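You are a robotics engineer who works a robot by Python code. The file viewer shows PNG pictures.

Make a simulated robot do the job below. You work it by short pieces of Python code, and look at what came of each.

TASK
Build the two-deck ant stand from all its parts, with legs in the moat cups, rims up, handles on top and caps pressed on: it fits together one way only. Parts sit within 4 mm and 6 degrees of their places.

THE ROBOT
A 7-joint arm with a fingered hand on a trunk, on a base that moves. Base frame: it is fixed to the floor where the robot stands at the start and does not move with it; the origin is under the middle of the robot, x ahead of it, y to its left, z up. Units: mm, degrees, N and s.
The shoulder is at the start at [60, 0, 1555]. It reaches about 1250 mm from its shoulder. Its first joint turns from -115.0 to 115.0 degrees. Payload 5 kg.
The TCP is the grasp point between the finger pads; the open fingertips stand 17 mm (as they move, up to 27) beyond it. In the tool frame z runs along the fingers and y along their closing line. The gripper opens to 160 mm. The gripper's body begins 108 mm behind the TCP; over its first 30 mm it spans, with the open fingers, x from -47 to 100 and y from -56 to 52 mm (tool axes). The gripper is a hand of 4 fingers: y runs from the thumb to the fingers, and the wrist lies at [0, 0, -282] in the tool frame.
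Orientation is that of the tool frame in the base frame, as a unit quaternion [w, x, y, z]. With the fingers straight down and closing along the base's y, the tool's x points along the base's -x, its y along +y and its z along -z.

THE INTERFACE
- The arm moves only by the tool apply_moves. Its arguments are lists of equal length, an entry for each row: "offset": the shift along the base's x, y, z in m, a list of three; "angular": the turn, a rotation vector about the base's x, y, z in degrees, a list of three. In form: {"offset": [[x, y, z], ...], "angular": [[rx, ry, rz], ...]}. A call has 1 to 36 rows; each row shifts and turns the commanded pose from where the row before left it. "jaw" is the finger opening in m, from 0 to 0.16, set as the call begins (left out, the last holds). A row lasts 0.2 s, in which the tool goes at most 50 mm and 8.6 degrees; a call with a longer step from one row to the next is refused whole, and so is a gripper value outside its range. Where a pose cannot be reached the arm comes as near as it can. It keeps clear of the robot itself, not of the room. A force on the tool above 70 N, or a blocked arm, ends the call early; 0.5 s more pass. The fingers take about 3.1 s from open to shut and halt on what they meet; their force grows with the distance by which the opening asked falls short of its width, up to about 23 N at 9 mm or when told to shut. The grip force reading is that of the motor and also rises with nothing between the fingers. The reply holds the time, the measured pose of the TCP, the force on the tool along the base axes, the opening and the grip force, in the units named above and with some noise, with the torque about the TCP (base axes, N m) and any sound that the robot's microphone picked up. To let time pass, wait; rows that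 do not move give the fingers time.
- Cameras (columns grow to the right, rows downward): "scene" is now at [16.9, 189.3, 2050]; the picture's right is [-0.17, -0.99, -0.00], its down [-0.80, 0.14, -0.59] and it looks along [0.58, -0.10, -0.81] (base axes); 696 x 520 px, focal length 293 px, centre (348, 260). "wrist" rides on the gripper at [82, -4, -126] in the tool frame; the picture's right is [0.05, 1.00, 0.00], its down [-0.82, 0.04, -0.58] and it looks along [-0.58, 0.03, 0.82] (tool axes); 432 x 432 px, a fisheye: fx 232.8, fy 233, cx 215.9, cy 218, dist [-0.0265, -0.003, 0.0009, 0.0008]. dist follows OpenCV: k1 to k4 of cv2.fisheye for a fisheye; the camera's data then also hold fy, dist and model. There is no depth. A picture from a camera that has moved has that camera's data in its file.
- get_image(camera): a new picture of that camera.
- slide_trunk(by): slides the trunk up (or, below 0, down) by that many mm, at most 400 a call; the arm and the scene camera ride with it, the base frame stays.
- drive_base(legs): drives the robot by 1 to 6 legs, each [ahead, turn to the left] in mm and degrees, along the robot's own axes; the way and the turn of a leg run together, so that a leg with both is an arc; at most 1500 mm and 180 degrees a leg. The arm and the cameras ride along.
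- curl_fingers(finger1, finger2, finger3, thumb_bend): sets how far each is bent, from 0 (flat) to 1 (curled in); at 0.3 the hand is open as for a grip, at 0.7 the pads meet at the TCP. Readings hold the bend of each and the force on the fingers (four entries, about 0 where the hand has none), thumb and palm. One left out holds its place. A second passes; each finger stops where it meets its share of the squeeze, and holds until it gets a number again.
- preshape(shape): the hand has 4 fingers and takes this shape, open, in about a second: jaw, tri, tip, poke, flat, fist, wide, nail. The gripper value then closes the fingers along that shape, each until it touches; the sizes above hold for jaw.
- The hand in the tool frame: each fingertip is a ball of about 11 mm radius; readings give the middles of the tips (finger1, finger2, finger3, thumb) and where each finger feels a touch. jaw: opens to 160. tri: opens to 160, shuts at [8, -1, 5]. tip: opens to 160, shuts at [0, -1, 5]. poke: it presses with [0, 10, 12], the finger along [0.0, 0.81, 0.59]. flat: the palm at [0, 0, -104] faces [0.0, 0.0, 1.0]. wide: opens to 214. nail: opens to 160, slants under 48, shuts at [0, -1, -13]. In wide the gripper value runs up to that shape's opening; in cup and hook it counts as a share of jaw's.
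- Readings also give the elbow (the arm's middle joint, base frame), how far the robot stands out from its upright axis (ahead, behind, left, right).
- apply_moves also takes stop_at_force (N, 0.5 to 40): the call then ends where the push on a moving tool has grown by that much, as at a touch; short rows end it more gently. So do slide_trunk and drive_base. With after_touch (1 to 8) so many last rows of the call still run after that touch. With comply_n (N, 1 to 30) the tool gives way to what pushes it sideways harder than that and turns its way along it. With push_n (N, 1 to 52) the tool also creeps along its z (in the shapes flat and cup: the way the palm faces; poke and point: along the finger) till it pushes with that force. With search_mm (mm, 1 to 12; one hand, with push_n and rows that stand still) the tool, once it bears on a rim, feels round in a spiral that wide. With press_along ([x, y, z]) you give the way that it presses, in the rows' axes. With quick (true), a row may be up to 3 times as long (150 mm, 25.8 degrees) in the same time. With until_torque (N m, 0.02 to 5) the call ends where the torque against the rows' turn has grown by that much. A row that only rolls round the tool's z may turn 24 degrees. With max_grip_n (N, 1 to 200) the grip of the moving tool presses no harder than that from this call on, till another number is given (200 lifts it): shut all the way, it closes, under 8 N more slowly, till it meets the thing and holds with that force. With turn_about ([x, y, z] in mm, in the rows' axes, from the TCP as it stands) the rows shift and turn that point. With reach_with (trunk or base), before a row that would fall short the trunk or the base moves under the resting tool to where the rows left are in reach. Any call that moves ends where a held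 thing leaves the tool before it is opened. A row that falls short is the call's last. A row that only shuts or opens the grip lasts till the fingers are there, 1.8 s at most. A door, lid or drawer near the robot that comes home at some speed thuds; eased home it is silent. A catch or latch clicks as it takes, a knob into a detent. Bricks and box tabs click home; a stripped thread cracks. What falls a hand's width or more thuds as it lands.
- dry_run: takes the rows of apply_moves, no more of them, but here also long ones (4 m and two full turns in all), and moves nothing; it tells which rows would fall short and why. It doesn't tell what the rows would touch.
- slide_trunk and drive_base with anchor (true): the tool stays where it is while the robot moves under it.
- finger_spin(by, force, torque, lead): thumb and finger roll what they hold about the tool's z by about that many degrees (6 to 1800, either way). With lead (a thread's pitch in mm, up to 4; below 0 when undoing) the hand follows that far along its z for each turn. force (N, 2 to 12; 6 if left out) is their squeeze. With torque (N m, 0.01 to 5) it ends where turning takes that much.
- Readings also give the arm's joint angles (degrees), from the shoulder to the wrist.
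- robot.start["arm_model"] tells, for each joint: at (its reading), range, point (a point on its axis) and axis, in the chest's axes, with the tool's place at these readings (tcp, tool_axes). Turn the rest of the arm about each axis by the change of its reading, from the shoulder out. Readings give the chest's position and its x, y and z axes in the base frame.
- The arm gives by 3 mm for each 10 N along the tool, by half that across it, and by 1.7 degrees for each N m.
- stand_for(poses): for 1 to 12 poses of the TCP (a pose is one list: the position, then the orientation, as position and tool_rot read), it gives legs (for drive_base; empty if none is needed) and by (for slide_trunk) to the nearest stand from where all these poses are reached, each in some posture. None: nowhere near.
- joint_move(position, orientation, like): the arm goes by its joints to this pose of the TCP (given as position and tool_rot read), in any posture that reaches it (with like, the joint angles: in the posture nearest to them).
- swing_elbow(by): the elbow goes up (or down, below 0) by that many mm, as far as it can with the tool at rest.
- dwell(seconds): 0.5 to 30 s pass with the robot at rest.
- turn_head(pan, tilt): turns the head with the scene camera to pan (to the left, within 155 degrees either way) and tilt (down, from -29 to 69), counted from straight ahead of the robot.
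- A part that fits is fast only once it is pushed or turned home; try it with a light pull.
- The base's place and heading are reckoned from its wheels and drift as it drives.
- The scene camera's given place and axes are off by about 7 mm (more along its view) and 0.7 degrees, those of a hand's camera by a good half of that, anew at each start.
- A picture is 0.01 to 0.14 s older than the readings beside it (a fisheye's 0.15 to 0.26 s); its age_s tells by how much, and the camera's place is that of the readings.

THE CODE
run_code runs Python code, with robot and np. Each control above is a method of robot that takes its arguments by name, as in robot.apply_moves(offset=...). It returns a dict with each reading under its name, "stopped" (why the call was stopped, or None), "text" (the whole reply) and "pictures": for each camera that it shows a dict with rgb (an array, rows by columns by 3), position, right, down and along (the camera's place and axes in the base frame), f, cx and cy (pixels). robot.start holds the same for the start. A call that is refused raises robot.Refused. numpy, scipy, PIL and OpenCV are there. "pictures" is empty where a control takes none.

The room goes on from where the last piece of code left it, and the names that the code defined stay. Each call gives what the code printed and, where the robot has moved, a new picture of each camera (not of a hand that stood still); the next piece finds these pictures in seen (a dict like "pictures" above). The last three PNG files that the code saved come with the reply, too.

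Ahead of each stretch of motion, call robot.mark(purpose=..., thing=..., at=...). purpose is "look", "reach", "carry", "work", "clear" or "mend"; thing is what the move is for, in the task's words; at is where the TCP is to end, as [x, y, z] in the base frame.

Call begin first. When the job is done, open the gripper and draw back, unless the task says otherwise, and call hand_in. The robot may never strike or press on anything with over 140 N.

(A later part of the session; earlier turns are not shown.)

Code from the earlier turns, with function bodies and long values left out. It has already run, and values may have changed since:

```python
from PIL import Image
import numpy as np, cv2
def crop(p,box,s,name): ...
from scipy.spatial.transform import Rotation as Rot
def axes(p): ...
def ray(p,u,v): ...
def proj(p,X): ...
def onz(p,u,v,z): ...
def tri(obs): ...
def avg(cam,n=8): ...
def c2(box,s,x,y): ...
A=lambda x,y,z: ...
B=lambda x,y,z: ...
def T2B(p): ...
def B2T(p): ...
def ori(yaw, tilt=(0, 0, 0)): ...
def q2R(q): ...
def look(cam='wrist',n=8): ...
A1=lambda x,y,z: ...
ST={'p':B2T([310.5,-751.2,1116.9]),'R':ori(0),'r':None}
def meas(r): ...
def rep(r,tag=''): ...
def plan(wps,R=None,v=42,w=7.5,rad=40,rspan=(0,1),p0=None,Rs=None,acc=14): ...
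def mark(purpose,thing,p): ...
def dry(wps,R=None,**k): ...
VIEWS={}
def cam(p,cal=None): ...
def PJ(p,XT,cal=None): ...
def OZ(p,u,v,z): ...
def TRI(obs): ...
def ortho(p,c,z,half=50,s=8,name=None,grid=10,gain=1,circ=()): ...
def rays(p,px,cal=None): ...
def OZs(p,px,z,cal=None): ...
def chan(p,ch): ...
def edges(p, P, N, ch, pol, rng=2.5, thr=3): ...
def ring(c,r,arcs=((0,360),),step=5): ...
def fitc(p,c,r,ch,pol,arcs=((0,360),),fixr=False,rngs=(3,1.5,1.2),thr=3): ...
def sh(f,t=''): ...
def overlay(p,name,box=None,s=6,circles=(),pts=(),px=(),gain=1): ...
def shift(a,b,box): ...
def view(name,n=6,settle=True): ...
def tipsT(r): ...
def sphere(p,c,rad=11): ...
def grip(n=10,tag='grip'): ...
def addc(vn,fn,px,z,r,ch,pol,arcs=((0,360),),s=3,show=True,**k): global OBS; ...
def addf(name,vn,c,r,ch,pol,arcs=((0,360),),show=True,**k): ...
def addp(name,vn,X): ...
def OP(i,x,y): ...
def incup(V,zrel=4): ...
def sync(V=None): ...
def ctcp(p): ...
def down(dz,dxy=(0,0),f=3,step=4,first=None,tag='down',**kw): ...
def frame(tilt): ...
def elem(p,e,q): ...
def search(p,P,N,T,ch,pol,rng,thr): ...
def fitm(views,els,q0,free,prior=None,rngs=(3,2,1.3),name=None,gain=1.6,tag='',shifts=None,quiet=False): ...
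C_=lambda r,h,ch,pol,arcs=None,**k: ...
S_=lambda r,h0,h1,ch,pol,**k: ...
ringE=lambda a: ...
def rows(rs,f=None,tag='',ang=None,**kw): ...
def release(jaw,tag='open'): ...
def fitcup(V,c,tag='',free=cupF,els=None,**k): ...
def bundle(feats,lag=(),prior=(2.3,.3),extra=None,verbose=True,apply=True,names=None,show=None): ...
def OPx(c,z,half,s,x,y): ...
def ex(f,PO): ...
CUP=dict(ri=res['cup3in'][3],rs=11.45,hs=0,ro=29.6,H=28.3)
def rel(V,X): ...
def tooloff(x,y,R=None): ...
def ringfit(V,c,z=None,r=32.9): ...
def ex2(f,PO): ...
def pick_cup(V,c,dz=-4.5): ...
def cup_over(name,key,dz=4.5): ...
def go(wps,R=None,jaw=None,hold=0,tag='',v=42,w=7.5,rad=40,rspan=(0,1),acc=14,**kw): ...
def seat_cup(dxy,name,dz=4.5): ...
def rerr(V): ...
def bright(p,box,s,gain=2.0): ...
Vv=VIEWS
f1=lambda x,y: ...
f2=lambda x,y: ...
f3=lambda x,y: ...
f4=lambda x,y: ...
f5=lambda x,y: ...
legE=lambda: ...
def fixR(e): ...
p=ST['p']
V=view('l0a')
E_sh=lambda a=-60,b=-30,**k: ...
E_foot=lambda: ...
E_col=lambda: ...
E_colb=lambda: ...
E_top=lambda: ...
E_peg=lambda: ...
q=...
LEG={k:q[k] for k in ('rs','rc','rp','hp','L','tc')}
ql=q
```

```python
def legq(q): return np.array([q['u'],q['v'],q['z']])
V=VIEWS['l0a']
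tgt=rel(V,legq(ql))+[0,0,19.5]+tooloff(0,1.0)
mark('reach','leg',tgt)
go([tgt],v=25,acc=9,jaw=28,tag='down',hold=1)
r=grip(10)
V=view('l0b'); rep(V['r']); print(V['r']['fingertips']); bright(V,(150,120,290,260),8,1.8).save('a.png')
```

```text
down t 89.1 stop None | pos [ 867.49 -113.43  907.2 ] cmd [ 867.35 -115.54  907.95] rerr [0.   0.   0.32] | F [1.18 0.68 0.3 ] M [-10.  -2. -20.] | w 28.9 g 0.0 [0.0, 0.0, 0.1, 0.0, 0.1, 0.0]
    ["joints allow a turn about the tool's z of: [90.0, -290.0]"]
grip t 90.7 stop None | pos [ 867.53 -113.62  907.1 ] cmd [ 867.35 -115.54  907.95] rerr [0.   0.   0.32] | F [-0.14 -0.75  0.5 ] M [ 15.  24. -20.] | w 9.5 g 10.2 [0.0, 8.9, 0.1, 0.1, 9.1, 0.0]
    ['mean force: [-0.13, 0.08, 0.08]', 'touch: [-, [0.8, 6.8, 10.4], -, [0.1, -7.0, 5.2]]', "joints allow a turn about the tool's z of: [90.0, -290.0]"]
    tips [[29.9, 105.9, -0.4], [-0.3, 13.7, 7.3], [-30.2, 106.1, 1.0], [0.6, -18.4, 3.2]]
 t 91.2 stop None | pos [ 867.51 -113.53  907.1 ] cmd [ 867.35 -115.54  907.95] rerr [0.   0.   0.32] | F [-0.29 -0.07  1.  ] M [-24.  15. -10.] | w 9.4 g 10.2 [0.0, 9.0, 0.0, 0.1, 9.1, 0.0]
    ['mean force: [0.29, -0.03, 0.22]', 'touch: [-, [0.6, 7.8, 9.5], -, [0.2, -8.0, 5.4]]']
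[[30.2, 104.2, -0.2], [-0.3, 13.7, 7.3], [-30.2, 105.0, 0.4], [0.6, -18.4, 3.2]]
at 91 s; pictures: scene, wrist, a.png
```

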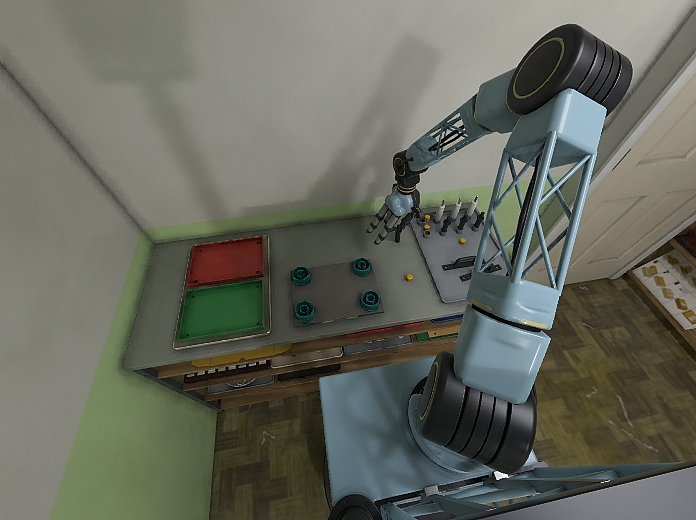

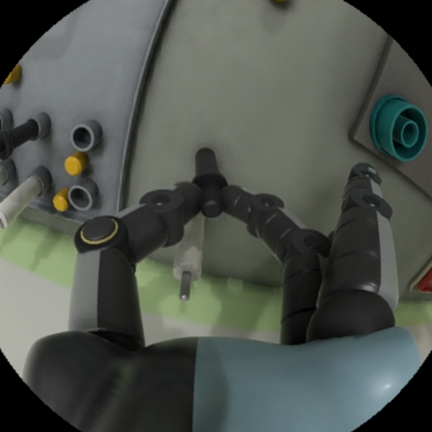

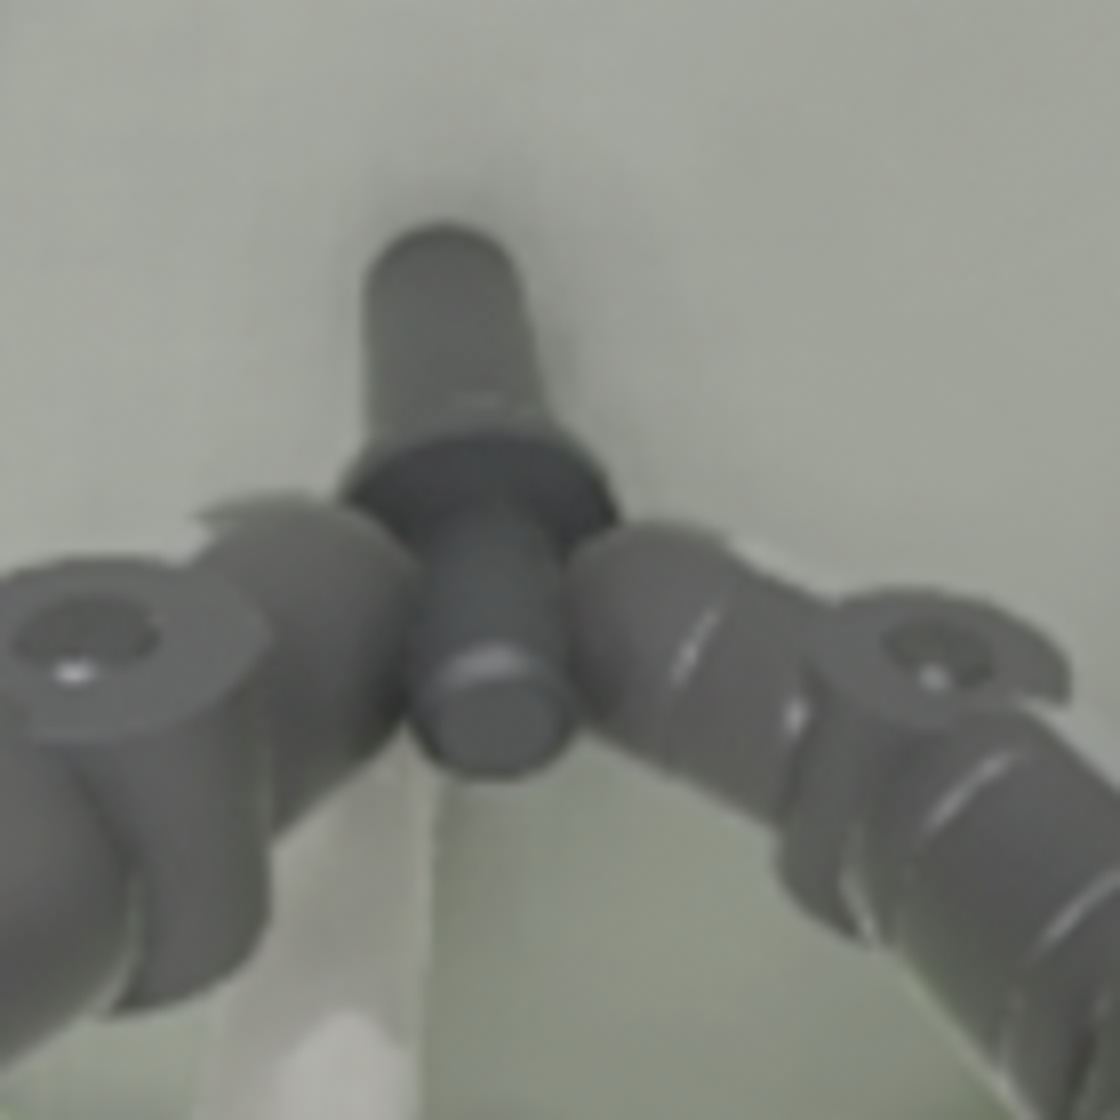

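```python
_fitm=fitm
def side(ims,name,W=1500):
    H=min(i.height for i in ims); im=Image.fromarray(np.hstack([np.array(i.resize((int(i.width*H/i.height),H))) for i in ims]))
    if im.width>W: im=im.resize((W,int(H*W/im.width)),Image.LANCZOS)
    im.save(name)
def legheld():
    return [E_sh(-66,-32),E_foot(),C_('rc',lambda q:-q['tc'],'L',1,((100,128),(-128,-100)),step=7),C_('rp',lambda q:q['hp']-1.3,'L',1,((-50,50),),step=10,w=1.5)]
def fitleg(V,q0,els,name='a.png',rngs=(5,3,2,1.3),free=('u','v','z','a','b'),prior=None,tag='leg'):
    q=fitm(V,els,dict(LEG,**q0),list(free),name=name,rngs=rngs,gain=2,prior=prior,tag=tag)
    ax=frame((q['a'],q['b']))[2]; c=legq(q); q['foot']=c-ax*LEG['L']; q['top']=c+ax*LEG['hp']; q['ax']=ax; return q
V=VIEWS['l0b']; t=ctcp(V); y=tooloff(0,1)
q=fitleg(V,dict(u=t[0]-2.5*y[0],v=t[1]-2.5*y[1],z=t[2]-19.5,a=5.5*y[0],b=5.5*y[1]),legheld(),prior={'z':1})
print(q['foot'],q['top'],t,'tool rel',ST['R'].inv().apply(T2B(legq(q)-t)),np.degrees(ST['R'].inv().apply(T2B(q['ax']))))
```

```text
leg u=867.40(0.75) v=-118.34(0.23) z=889.32(1.28) a=-1.09(0.39) b=4.68(0.23) med 0.08 [24, 11, 9, 11]
[ 868.7  -123.93  821.06] [ 866.93 -116.3   914.27] [ 868.32 -115.33  906.51] tool rel [ 1.66 -2.67 17.19] [ -0.16   4.8  -57.09]
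at 91 s; pictures: a.png
```

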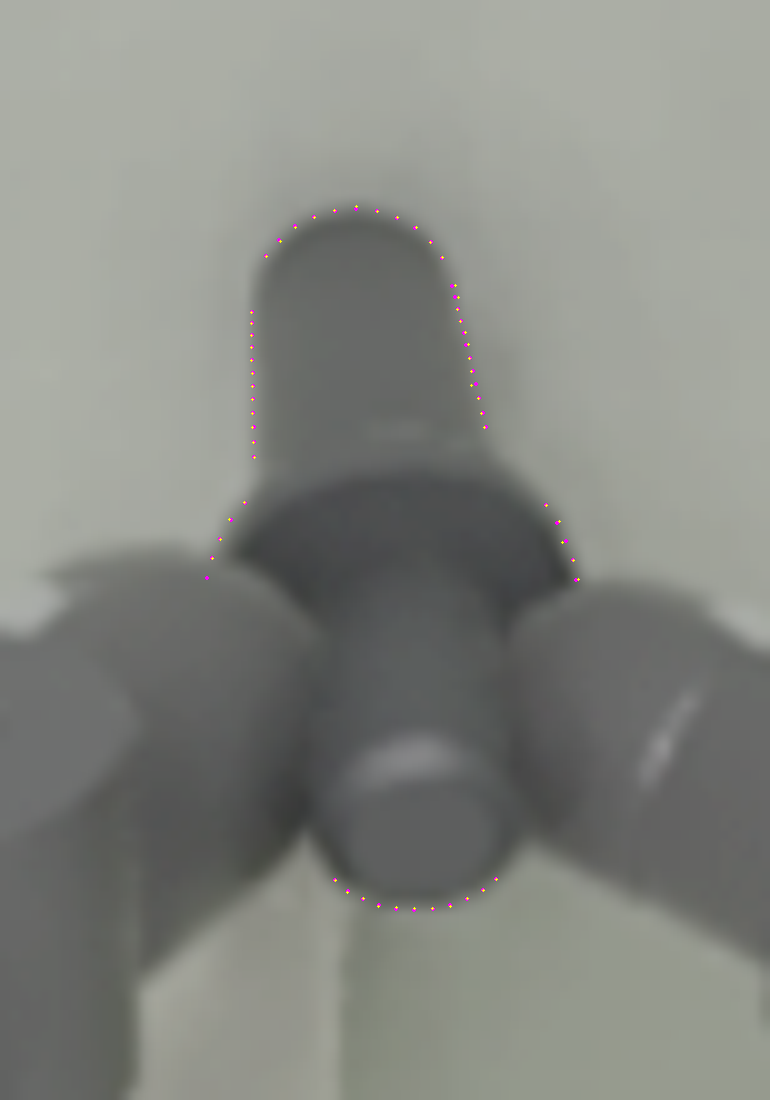

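```python
def orr(yaw,roll): return ori(yaw,(roll*np.cos(np.radians(yaw)),roll*np.sin(np.radians(yaw)),0))
SOCK=dict(FL=np.array([752.3,265.8,866.5]),FR=np.array([752.3,45.2,866.5]),NL=np.array([612.4,265.6,866.5]),NR=np.array([612.4,45.0,866.5]))
def intool(V,X): return V['cmd'][1].inv().apply(T2B(np.array(X)-ctcp(V)))
def fromtool(x,p=None,R=None): return (ST['p'] if p is None else p)+B2T((R or ST['R']).apply(x))
def upright(q,R=None):
    R=R or ST['R']; k=np.cross(q['ax'],[0,0,1]); return Rot.from_rotvec(T2B(k/np.linalg.norm(k)*np.arcsin(np.linalg.norm(k))))*R
def carry_leg(V,q,key,via,clear=11):
    Rn=upright(q); ft=intool(V,q['foot']); tgt=SOCK[key]+[0,0,clear]-B2T(Rn.apply(ft))
    mark('carry','leg',tgt-[0,0,clear+25])
    go(via+[tgt+[0,0,32],tgt],R=Rn,rad=35,rspan=(.1,.8))
    return intool(V,legq(q))
def leg_over(name,key,ct):
    V=view(name); c=ctcp(V)+B2T(ST['R'].apply(ct))
    q=fitleg(V,dict(u=c[0],v=c[1],z=c[2]),legheld(),prior={'z':.7},name='a.png')
    g=fitm(V,[C_('ri',0,'G',1,((70,290),)),C_('rs',0,'G',1,((120,240),))],dict(u=SOCK[key][0],v=SOCK[key][1],z=866.5,**CUP),['u','v'],tag='cup',name='b.png')
    d=np.array([g['u'],g['v']])-q['foot'][:2]; print('foot',q['foot'],'shift',d,'prior shift',SOCK[key][:2]-q['foot'][:2],'cam-cmd',ctcp(V)-ST['p'],'read-cmd',V['tcp']-ST['p'],rerr(V))
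    return V,q,d
ct=carry_leg(V,q,'FL',[ST['p']+[0,0,85]])
V,q,d=leg_over('l0c','FL',ct)
```

```text
t 94.8 stop None | pos [755.37 268.11 964.2 ] cmd [753.55 267.39 963.36] rerr [-0.15 -0.33  0.31] | F [-0.86 -0.71 -0.3 ] M [-2. 10. 30.] | w 9.3 g 10.1 [0.0, 8.8, 0.0, 0.0, 9.1, 0.0]
    ['touch: [-, [0.2, 7.3, 8.6], -, [-0.5, -8.2, 5.0]]', "joints allow a turn about the tool's z of: [60.0, -330.0]"]
leg u=755.34(0.45) v=266.02(0.25) z=947.08(0.71) a=-2.66(0.58) b=0.26(0.35) med 0.13 [14, 3, 7, 11]
cup u=752.72(0.18) v=265.89(0.17) med 0.19 [37, 21]
foot [758.52 265.71 878.65] shift [-5.8   0.18] prior shift [-6.22  0.09] cam-cmd [2.07 0.15 1.02] read-cmd [1.92 0.74 0.84] [-0.11 -0.37  0.24]
at 95 s; pictures: scene, wrist, a.png, b.png
```

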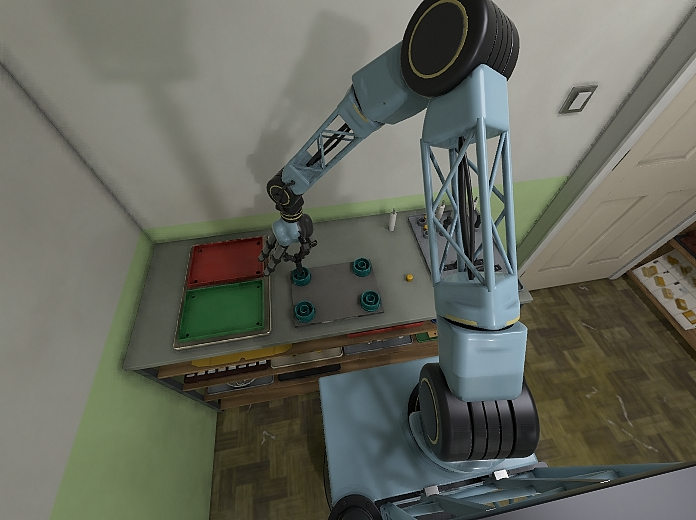

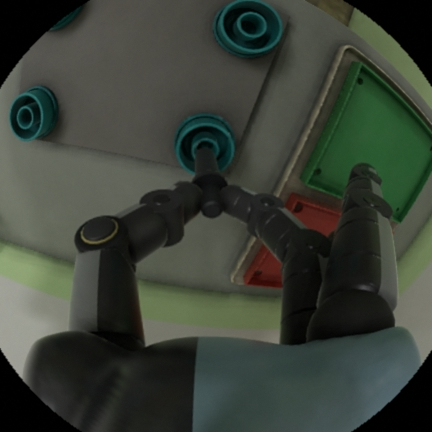

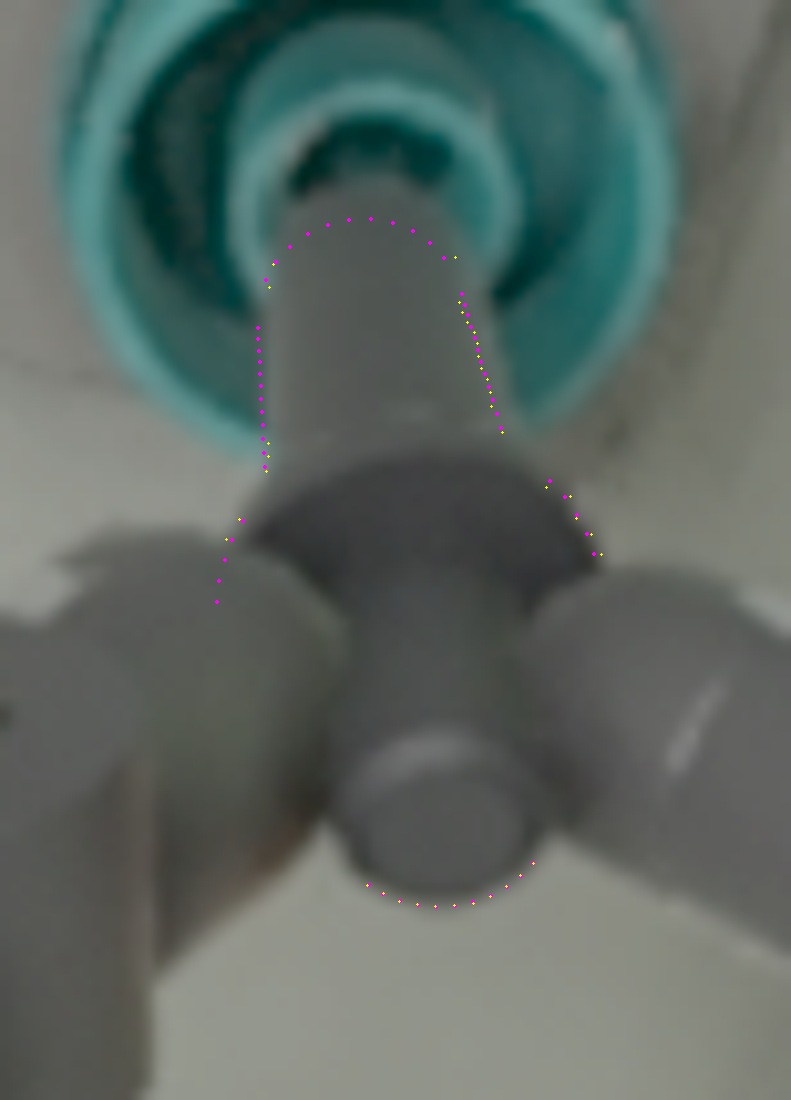

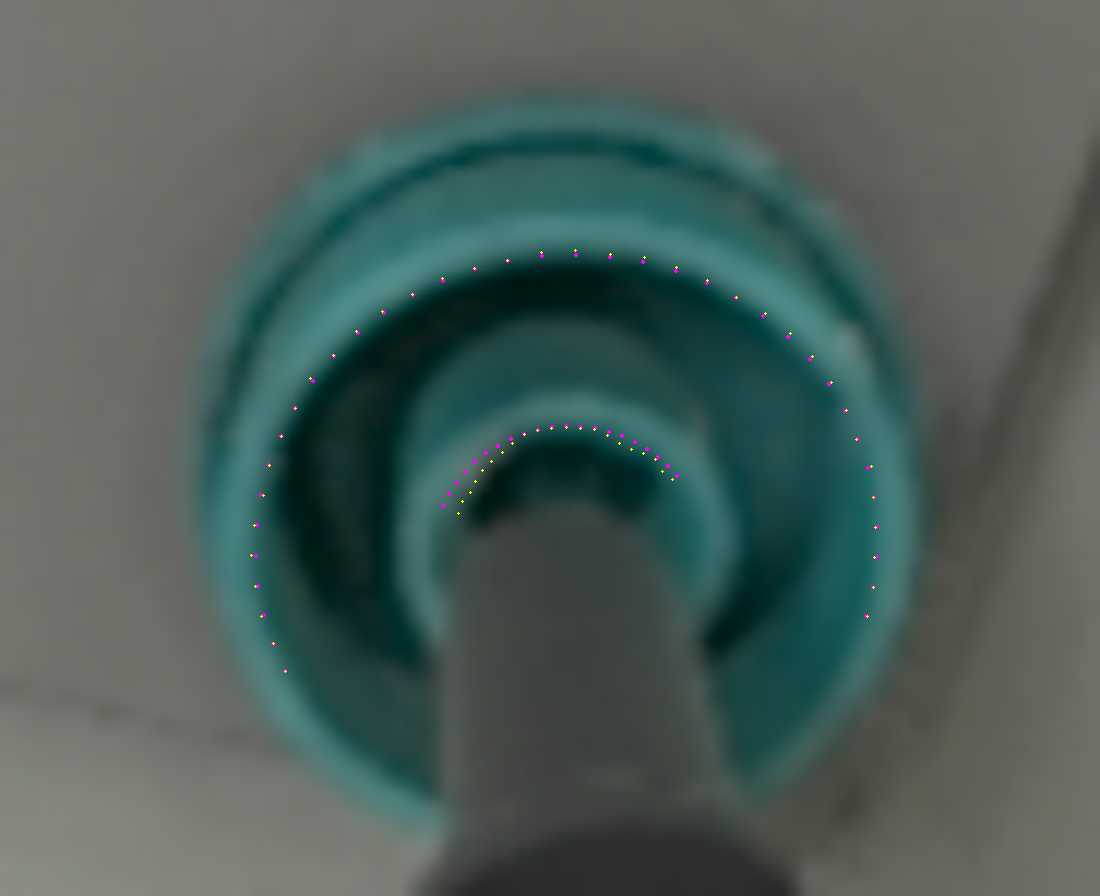

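```python
def legheld2():
    return [S_('rs',-66,-36,'tealn',1),C_('rs',lambda q:-q['L']+.7,'tealn',1,((120,240),),step=12),C_('rc',lambda q:-q['tc'],'L',1,((100,128),(-128,-100)),step=7),C_('rp',lambda q:q['hp']-1.3,'L',1,((-50,50),),step=10,w=1.5)]
Vb_=VIEWS['l0b']; t=ctcp(Vb_)
qb=fitleg(Vb_,dict(u=867.4,v=-118.3,z=889.3,a=-1.1,b=4.7),legheld(),prior={'z':1},name=None)
def xfer(Va,Vb,X):  # same place in the camera
    a,b=cam(Va),cam(Vb); return B2T(b['position']+axes(b)@(axes(a).T@(T2B(X)-a['position'])))
foot=xfer(Vb_,V,qb['foot']); c=xfer(Vb_,V,legq(qb)); print('carried over: foot',foot,'collar',c)
ax=(c-foot)/LEG['L']
q=fitleg(V,dict(u=c[0],v=c[1],z=c[2],a=np.degrees(ax[0]),b=np.degrees(ax[1])),legheld2(),prior={'z':.7},name='a.png',rngs=(2.5,1.5,1.3)); print(q['foot'])
side([bright(Vb_,(180,135,240,225),10),bright(V,(180,135,240,225),10)],'b.png')
```

```text
leg u=867.36(0.49) v=-118.36(0.18) z=889.42(0.81) a=-1.11(0.29) b=4.66(0.21) med 0.07 [24, 11, 9, 11]
carried over: foot [754.69 265.72 878.62] collar [754.39 265.87 947.12]
leg u=754.32(0.42) v=265.72(0.22) z=947.18(0.69) a=0.26(0.29) b=0.92(0.28) med 0.29 [23, 11, 7, 11]
[754.01 264.61 878.69]
at 95 s; pictures: a.png, b.png
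```

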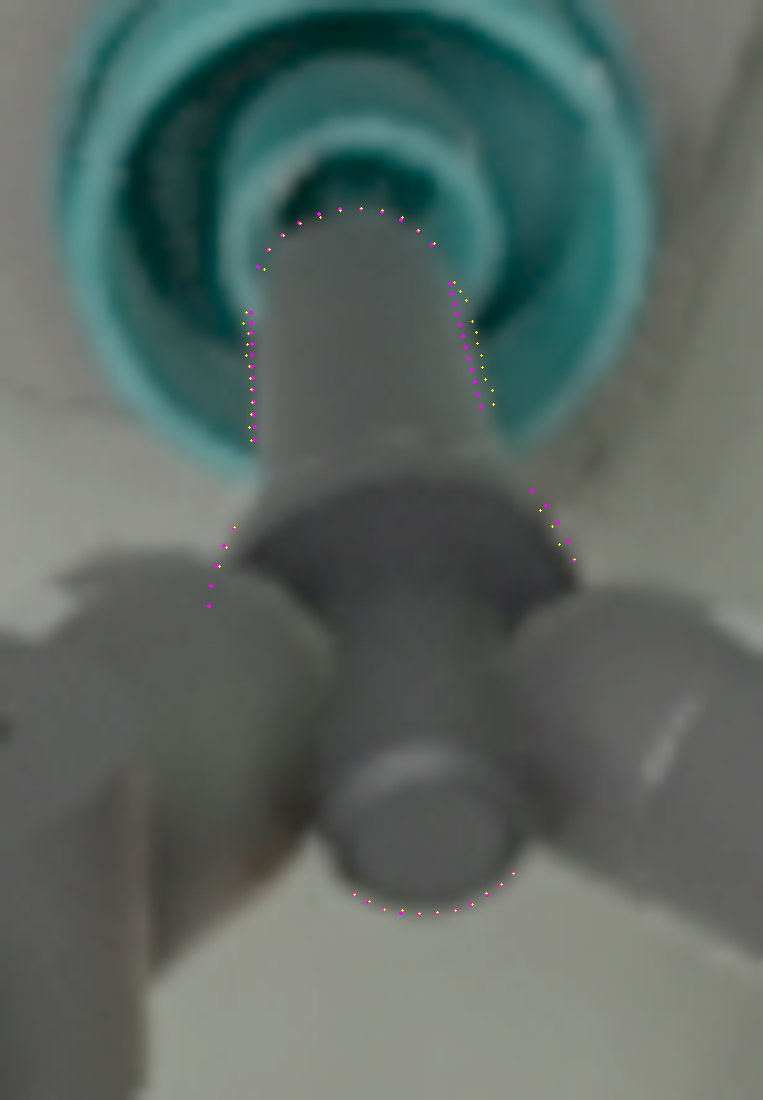

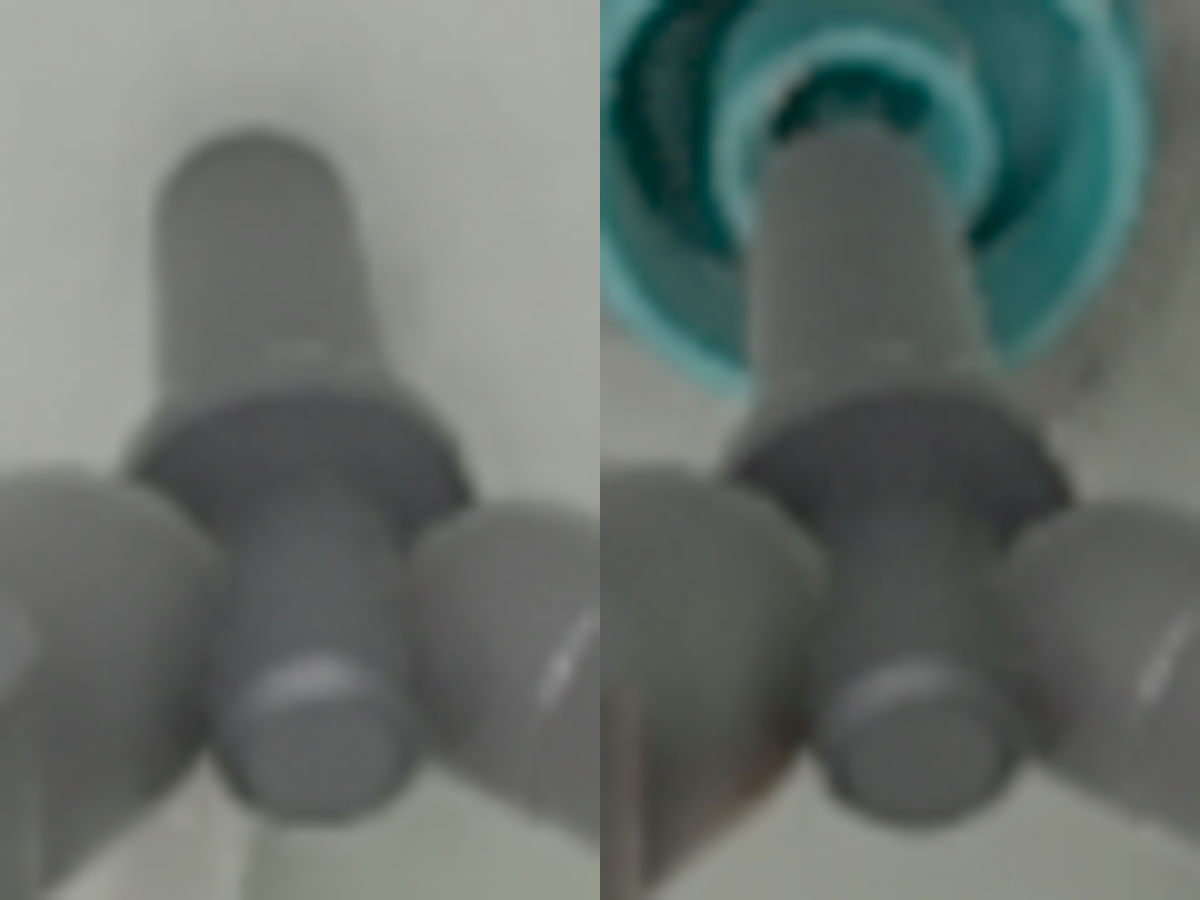

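```python
def leg_in(name,key,dxy,ct,foot_z):
    z0=ST['p'][2]; r=down(foot_z-836,dxy,f=2.5,first=4,step=5)
    V=view(name); c=ctcp(V)+B2T(ST['R'].apply(ct))
    q=fitleg(V,dict(u=c[0],v=c[1],z=c[2]),[S_('rs',-40,-22,'tealn',1)]+legheld2()[2:],prior={'z':.7,'a':1.5,'b':1.5},name=None,rngs=(2.5,1.5,1.3))
    g=fitm(V,[C_('ri',0,'G',1,((100,260),))],dict(u=SOCK[key][0],v=SOCK[key][1],z=866.5,**CUP),['u','v'],tag='cup')
    print('travel',z0-ST['p'][2],'foot',q['foot'],'collar',legq(q),'mean F',V['r']['mean force'])
    bright(V,(160,110,270,230),8).save('a.png'); return V,q
ct=intool(V,legq(q))
V,q=leg_in('l0d','FL',(-1.6,0.8),ct,878.7)
```

```text
down t 97.8 stop stopped in row 9: the force on the tool changed by as much as was asked; the commanded pose now lies on the row's line, as far along as the tool got | pos [752.9 269.5 927.4] cmd [751.95 268.19 927.4 ] rerr [-0.03 -0.31  0.31] | F [-0.54 -0.33  0.6 ] M [  0.   0. -10.] | w 9.4 g 10.0 [0.0, 9.4, 0.0, 0.1, 10.2, 0.0]
    ['touch: [-, [0.8, 6.9, 8.6], -, [-0.4, -9.2, 5.9]]', "joints allow a turn about the tool's z of: [60.0, -330.0]", "stopped in row 9: the force on the tool changed by as much as was asked; the commanded pose now lies on the row's line, as far along as the tool got"]
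leg u=751.57(0.63) v=266.63(0.33) z=910.48(0.72) a=4.39(1.92) b=2.43(0.96) med 0.27 [23, 1, 11]
cup u=752.23(0.16) v=266.25(0.21) med 0.18 [27]
travel 35.96173517419811 foot [746.34 263.73 842.23] collar [751.57 266.63 910.48] mean F [0.02, -0.02, 0.05]
at 98 s; pictures: scene, wrist, a.png
```

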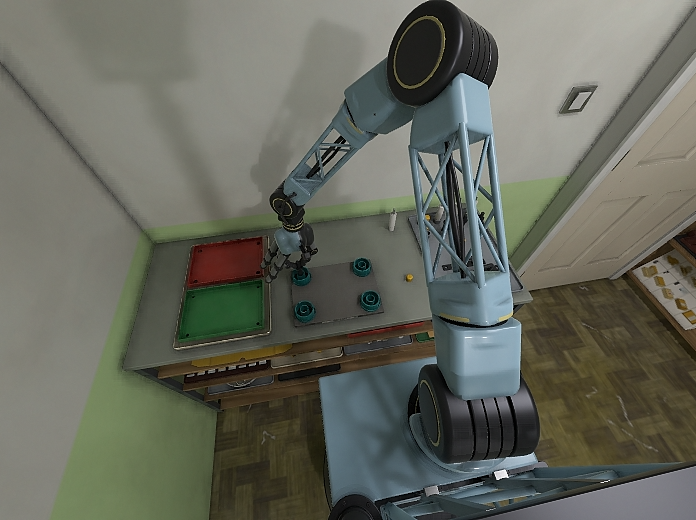

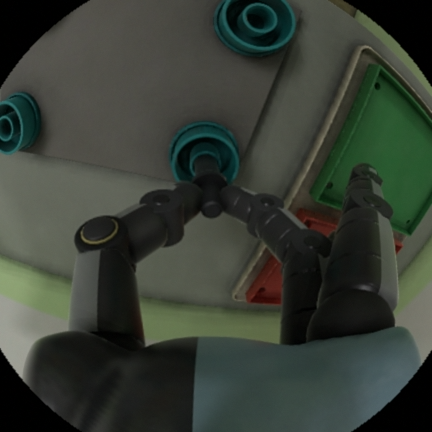

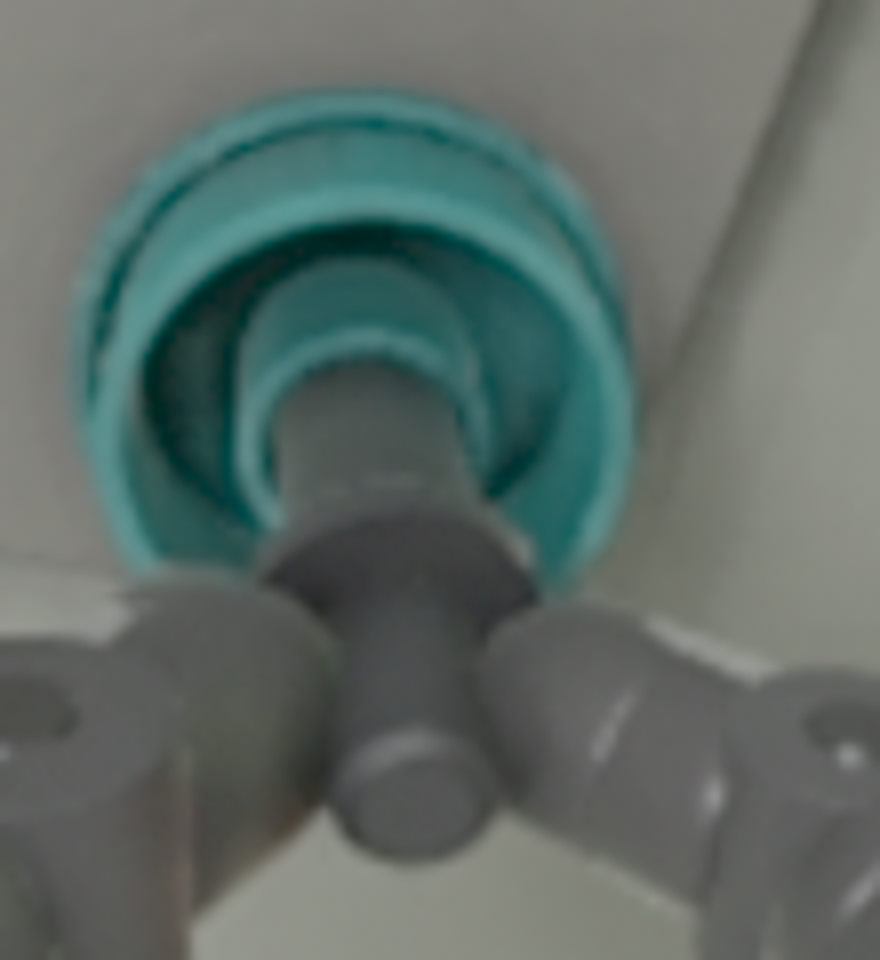

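```python
def legfree(): return [E_sh(-44,-24),E_col(),E_colb(),E_top()]
def to_leg(name,c,yaw=15,roll=5.5,thing='leg'):
    mark('clear',thing,ST['p']+[0,0,45]); release(30)
    R=orr(yaw,roll); pre=np.array(c)+[0,0,66]
    mark('reach','leg',np.array(c)+[0,0,19])
    go([ST['p']+[0,0,62],pre+[0,0,32],pre],R=R,rad=30,rspan=(.15,.8))
    V=view(name)
    q=fitleg(V,dict(u=c[0],v=c[1],z=c[2]),legfree(),prior={'z':.6,'a':.8,'b':.8},rngs=(5,3,2,1.3))
    print('cam-cmd',ctcp(V)-ST['p'],'read-cmd',V['tcp']-ST['p'],rerr(V)); return V,q
V,q=to_leg('l1a',(870.7,-313.5,892))
```

```text
open t 100.0 stop None | pos [752.92 269.4  927.5 ] cmd [751.95 268.19 927.4 ] rerr [-0.03 -0.31  0.31] | F [ 0.19 -0.37  0.4 ] M [10.  2. 10.] | w 29.6 g 0.0 [0.0, 0.0, 0.1, 0.0, 0.0, 0.1]
    ['mean force: [-0.08, -0.22, -0.12]', "joints allow a turn about the tool's z of: [60.0, -330.0]"]
 t 104.4 stop None | pos [ 870.67 -314.31  956.4 ] cmd [ 870.7 -313.5  958. ] rerr [-0.44 -0.13  0.55] | F [-0.34  0.13  0.4 ] M [10.  2.  0.] | w 29.6 g 0.0 [0.0, 0.0, 0.0, 0.0, 0.0, 0.0]
    ["joints allow a turn about the tool's z of: [110.0, -260.0]"]
leg u=871.56(0.39) v=-312.81(0.21) z=892.16(0.71) a=-0.28(0.62) b=0.07(0.37) med 0.08 [20, 14, 8, 11]
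cam-cmd [ 0.32  1.09 -1.56] read-cmd [ 0.07 -0.79 -1.7 ] [-0.4  -0.21  0.39]
at 105 s; pictures: scene, wrist, a.png
```

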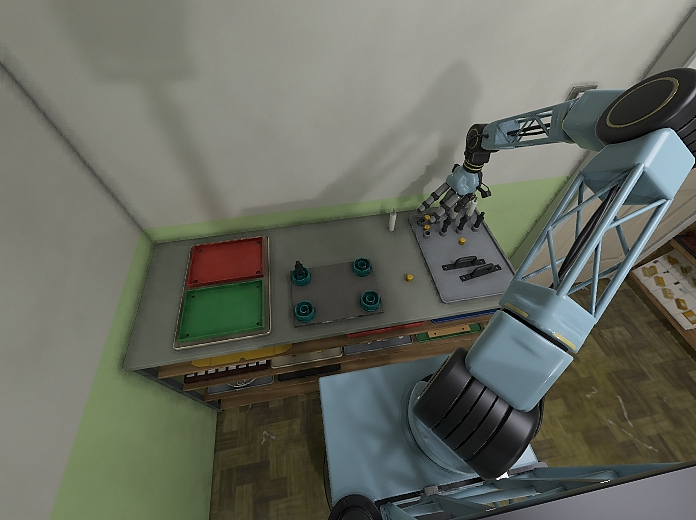

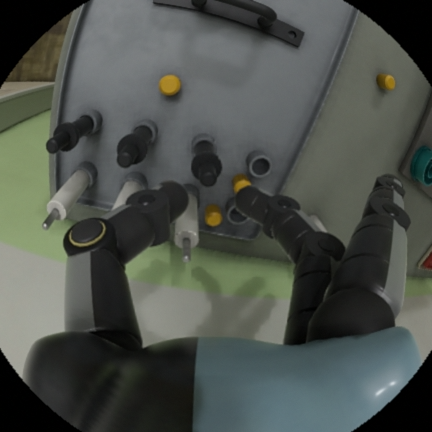

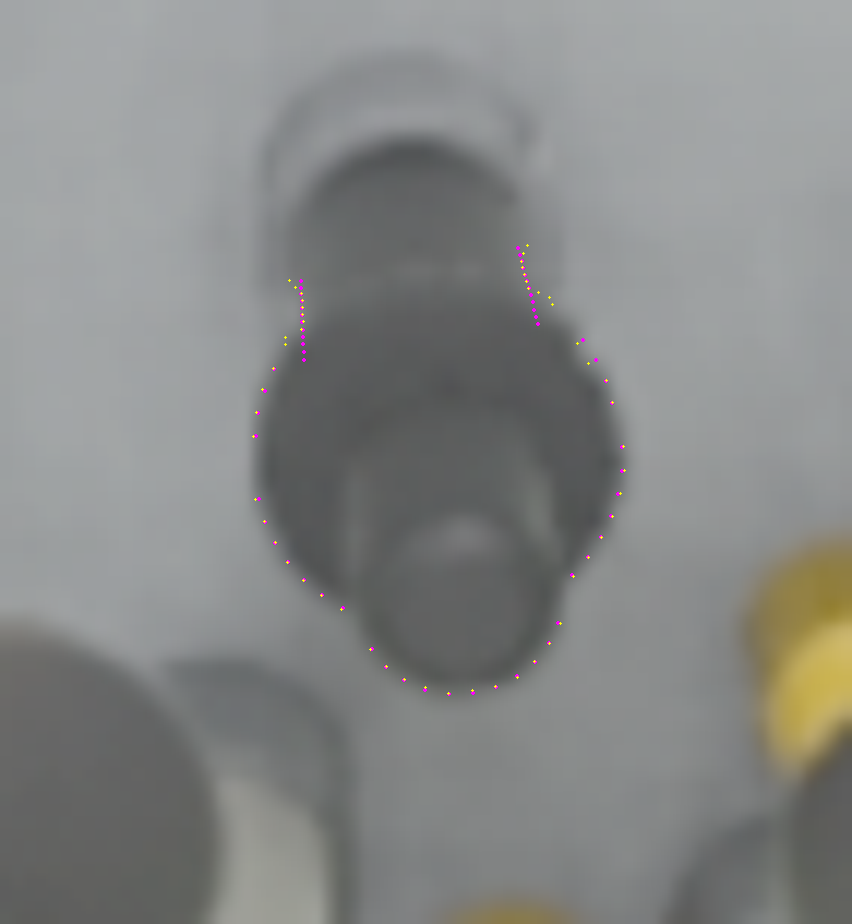

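```python
def take_leg(V,q,name,yaw=15,roll=5.5):
    fixR(0.8*rerr(V)); R=orr(yaw,roll)
    tgt=rel(V,legq(q)+q['ax']*14)-B2T(R.apply([0,-1.5,5.3]))
    go([tgt],R=R,v=25,acc=9,tag='down',hold=1)
    r=grip(10)
    V=view(name); t=ctcp(V); c=t+B2T(ST['R'].apply([0,-1.5,5.3]))-[0,0,14]
    q=fitleg(V,dict(u=c[0],v=c[1],z=c[2]),[E_sh(-46,-30)]+legheld()[2:]+[C_('rc',0,'L',1,((135,225),),step=10,thr=1.5)],prior={'z':.8,'a':1.5,'b':2},rngs=(3,2,1.3))
    print('tool rel',intool(V,legq(q)),V['r']['fingertips'],V['r']['touch'] if 'touch' in V['r'] else '')
    return V,q
V,q=take_leg(V,q,'l1b')
```

```text
down t 106.3 stop None | pos [ 871.67 -311.93  910.5 ] cmd [ 870.91 -312.94  913.15] rerr [ 0.03 -0.1  -0.03] | F [0.51 0.01 0.2 ] M [-25. -26.   0.] | w 29.6 g 0.0 [0.1, 0.0, 0.0, 0.0, 0.0, 0.0]
    ["joints allow a turn about the tool's z of: [110.0, -260.0]"]
grip t 107.6 stop None | pos [ 871.57 -311.96  910.9 ] cmd [ 870.91 -312.94  913.15] rerr [ 0.03 -0.1  -0.03] | F [-0.42 -1.33  0.2 ] M [  0.   0. -10.] | w 9.5 g 9.8 [0.0, 4.1, 0.0, 0.0, 4.3, 0.0]
    ['mean force: [0.25, -0.1, 0.2]', 'touch: [-, [0.0, 5.9, 6.3], -, [-0.1, -9.7, 8.1]]', "joints allow a turn about the tool's z of: [110.0, -260.0]"]
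    tips [[30.5, 121.1, -11.0], [0.2, 15.4, 6.2], [-29.8, 122.4, -13.2], [-0.4, -19.3, 4.1]]
leg u=872.37(0.43) v=-313.74(0.26) z=892.34(0.79) a=0.90(1.22) b=0.50(0.61) med 0.24 [19, 7, 11, 6]
tool rel [-0.26 -2.46 19.23] [[30.2, 110.3, -2.6], [0.1, 14.1, 6.4], [-29.9, 111.4, -3.7], [0.4, -18.0, 4.2]] [None, [1.2, 7.8, 8.8], None, [0.2, -8.7, 7.0]]
at 108 s; pictures: scene, wrist, a.png
```

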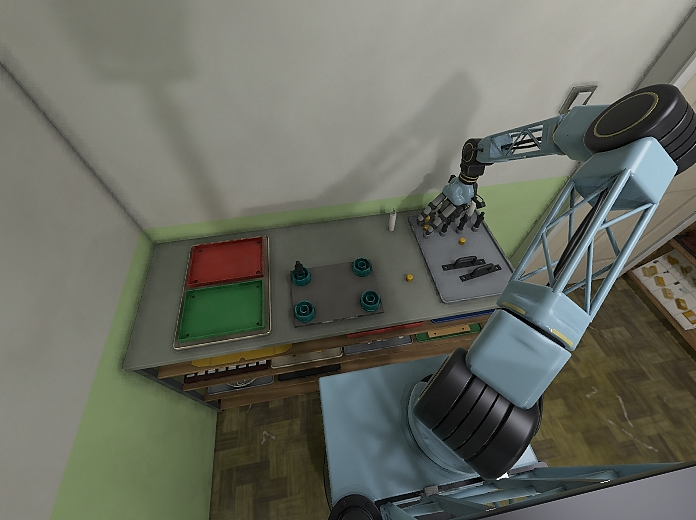

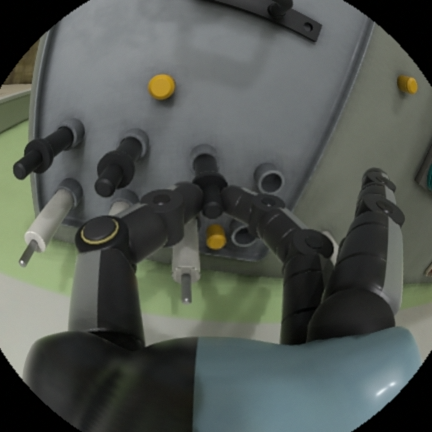

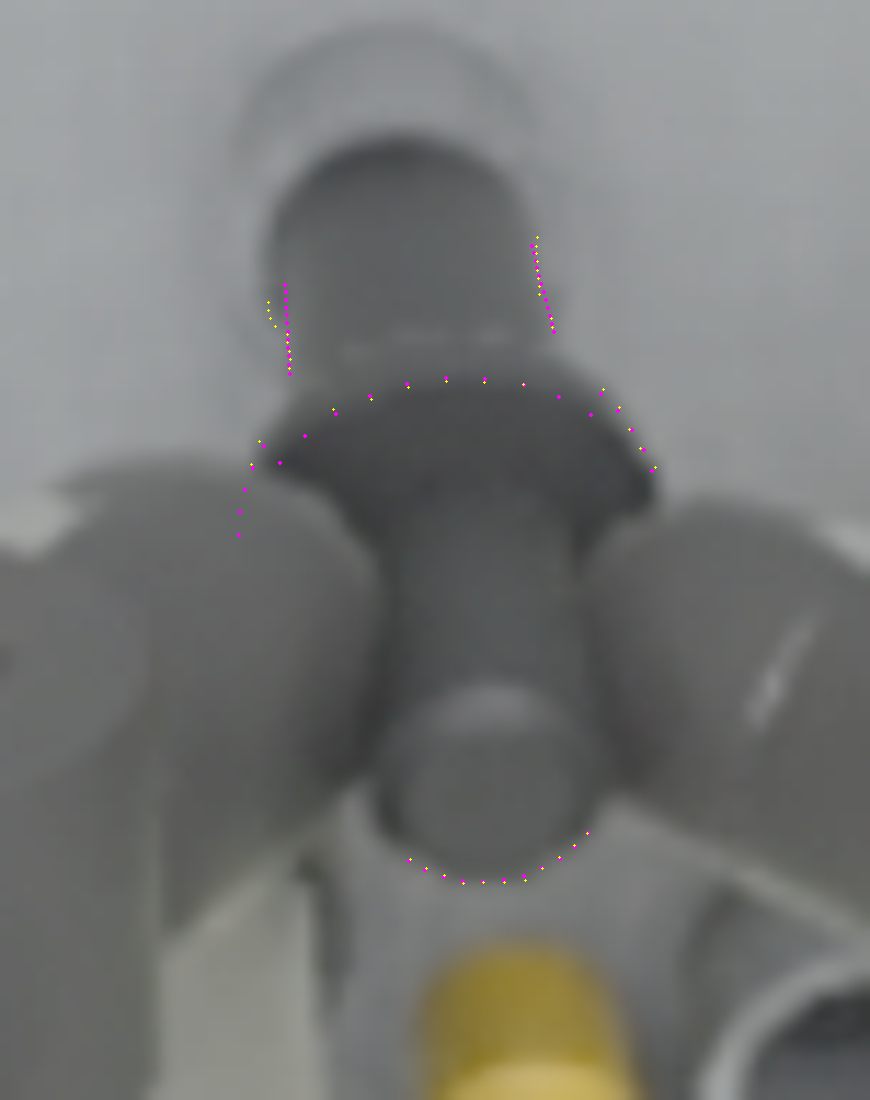

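```python
def carry_leg(V,q,key,clear=11):
    c=legq(q); ct=intool(V,c); ft=intool(V,c-[0,0,LEG['L']]); tgt=SOCK[key]+[0,0,clear]-B2T(ST['R'].apply(ft))
    mark('carry','leg',tgt-[0,0,clear+25])
    go([ST['p']+[0,0,85],tgt+[0,0,32],tgt],rad=35)
    return ct
def leg_over(name,key,ct):
    V=view(name); c=ctcp(V)+B2T(ST['R'].apply(ct))
    q=fitleg(V,dict(u=c[0],v=c[1],z=c[2]),legheld2()+[C_('rc',0,'L',1,((135,225),),step=10,thr=1.5)],prior={'z':.6},name='a.png',rngs=(3.5,2,1.3))
    g=fitm(V,[C_('ri',0,'G',1,((70,290),)),C_('rs',0,'G',1,((160,200),))],dict(u=SOCK[key][0],v=SOCK[key][1],z=866.5,**CUP),['u','v'],tag='cup')
    d=np.array([g['u'],g['v']])-q['foot'][:2]; print('foot',q['foot'],'shift',d,'prior shift',SOCK[key][:2]-q['foot'][:2],'cam-cmd',ctcp(V)-ST['p'],'read-cmd',V['tcp']-ST['p'],rerr(V))
    return V,q,d
ct=carry_leg(V,q,'NL')
V,q,d=leg_over('l1c','NL',ct)
```

```text
t 112.6 stop None | pos [614.58 267.2  962.3 ] cmd [611.99 266.12 965.38] rerr [-0.    0.02 -0.13] | F [ 0.48 -0.3  -0.1 ] M [70.  6. 30.] | w 10.0 g 9.6 [0.0, 8.8, 0.1, 0.0, 8.9, 0.0]
    ['touch: [-, [1.3, 6.9, 8.3], -, [0.5, -9.1, 5.8]]', "joints allow a turn about the tool's z of: [50.0, -340.0]"]
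leg u=616.03(0.38) v=267.06(0.23) z=943.05(0.64) a=0.60(0.29) b=1.20(0.28) med 0.28 [20, 11, 7, 11, 8]
cup u=612.44(0.17) v=266.39(0.17) med 0.17 [37, 7]
foot [615.32 265.62 874.56] shift [-2.88  0.77] prior shift [-2.92 -0.02] cam-cmd [ 3.56  1.48 -3.09] read-cmd [ 2.64  1.3  -2.88] [ 0.14 -0.22 -0.19]
at 113 s; pictures: scene, wrist, a.png
```

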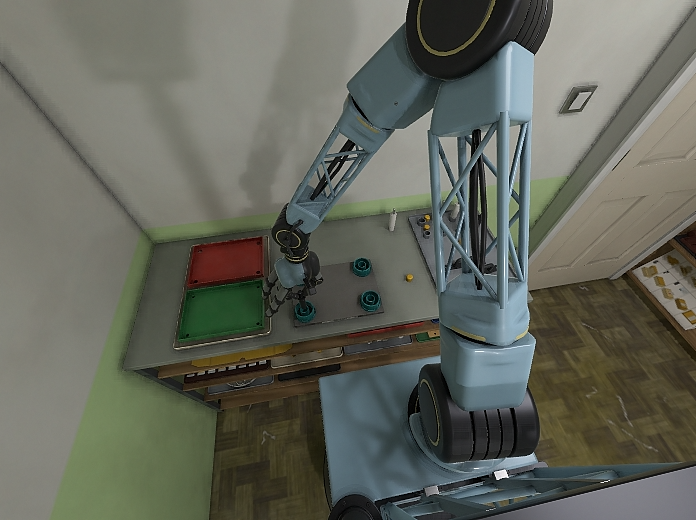

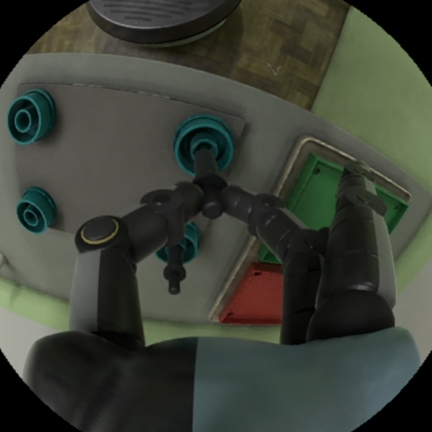

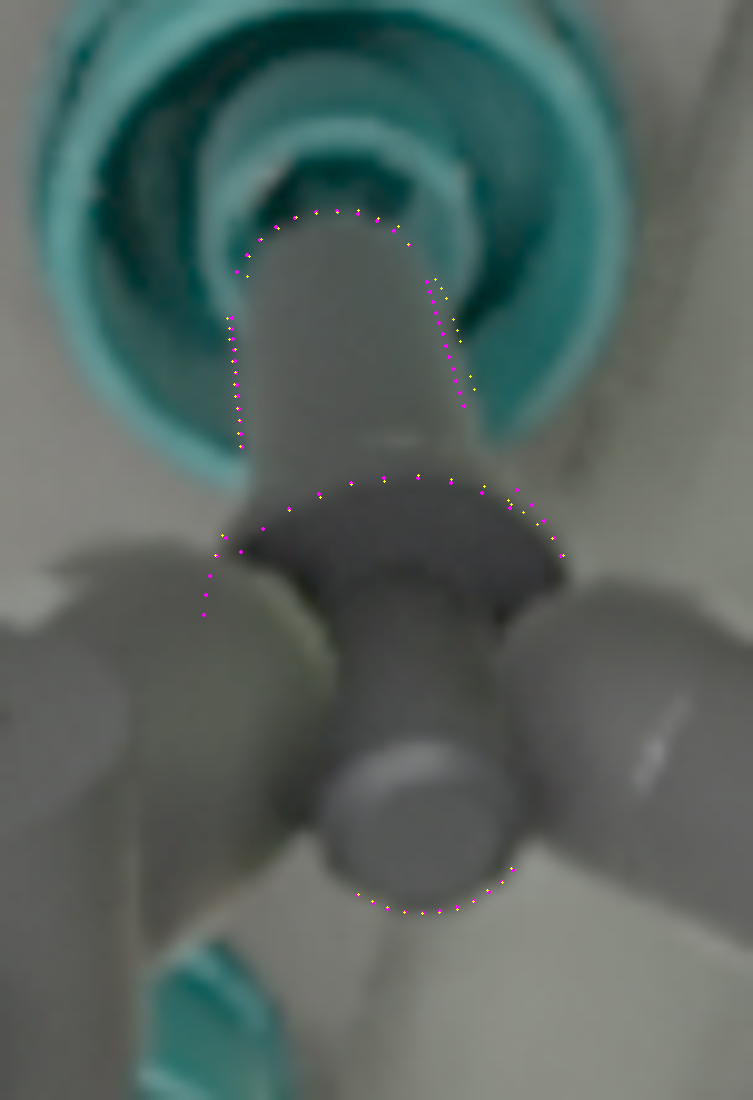

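```python
def leg_in(name,key,dxy,ct,foot_z):
    z0=ST['p'][2]; r=down(foot_z-837,dxy,f=2.5,first=1.5,step=5)
    V=view(name); c=ctcp(V)+B2T(ST['R'].apply(ct))
    g=fitm(V,[C_('ri',0,'G',1,((100,260),))],dict(u=SOCK[key][0],v=SOCK[key][1],z=866.5,**CUP),['u','v'],tag='cup')
    print('travel',z0-ST['p'][2],'collar',c,'mean F',V['r']['mean force'],'cam-cmd',ctcp(V)-ST['p'],'read-cmd',V['tcp']-ST['p'])
    bright(V,(160,110,270,230),8).save('a.png'); return V,c
ct=intool(V,legq(q))
V,c=leg_in('l1d','NL',(-3.1,0.3),ct,q['foot'][2])
```

```text
down t 115.8 stop stopped in row 9: the force on the tool changed by as much as was asked; the commanded pose now lies on the row's line, as far along as the tool got | pos [610.22 268.77 926.8 ] cmd [608.89 266.42 926.8 ] rerr [-0.08 -0.13 -0.03] | F [0.9 0.1 0.6] M [-32. -38.  10.] | w 10.1 g 10.3 [0.1, 8.9, 0.1, 0.0, 10.3, 0.1]
    ['touch: [-, [-0.1, 6.8, 7.2], -, [1.0, -9.1, 7.2]]', "joints allow a turn about the tool's z of: [50.0, -340.0]", "stopped in row 9: the force on the tool changed by as much as was asked; the commanded pose now lies on the row's line, as far along as the tool got"]
cup u=610.73(0.15) v=265.48(0.16) med 0.07 [27]
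travel 38.58218535157846 collar [610.77 266.74 906.79] mean F [0.55, -0.61, 0.47] cam-cmd [ 1.39  0.87 -0.76] read-cmd [1.23 2.33 0.  ]
at 116 s; pictures: scene, wrist, a.png
```

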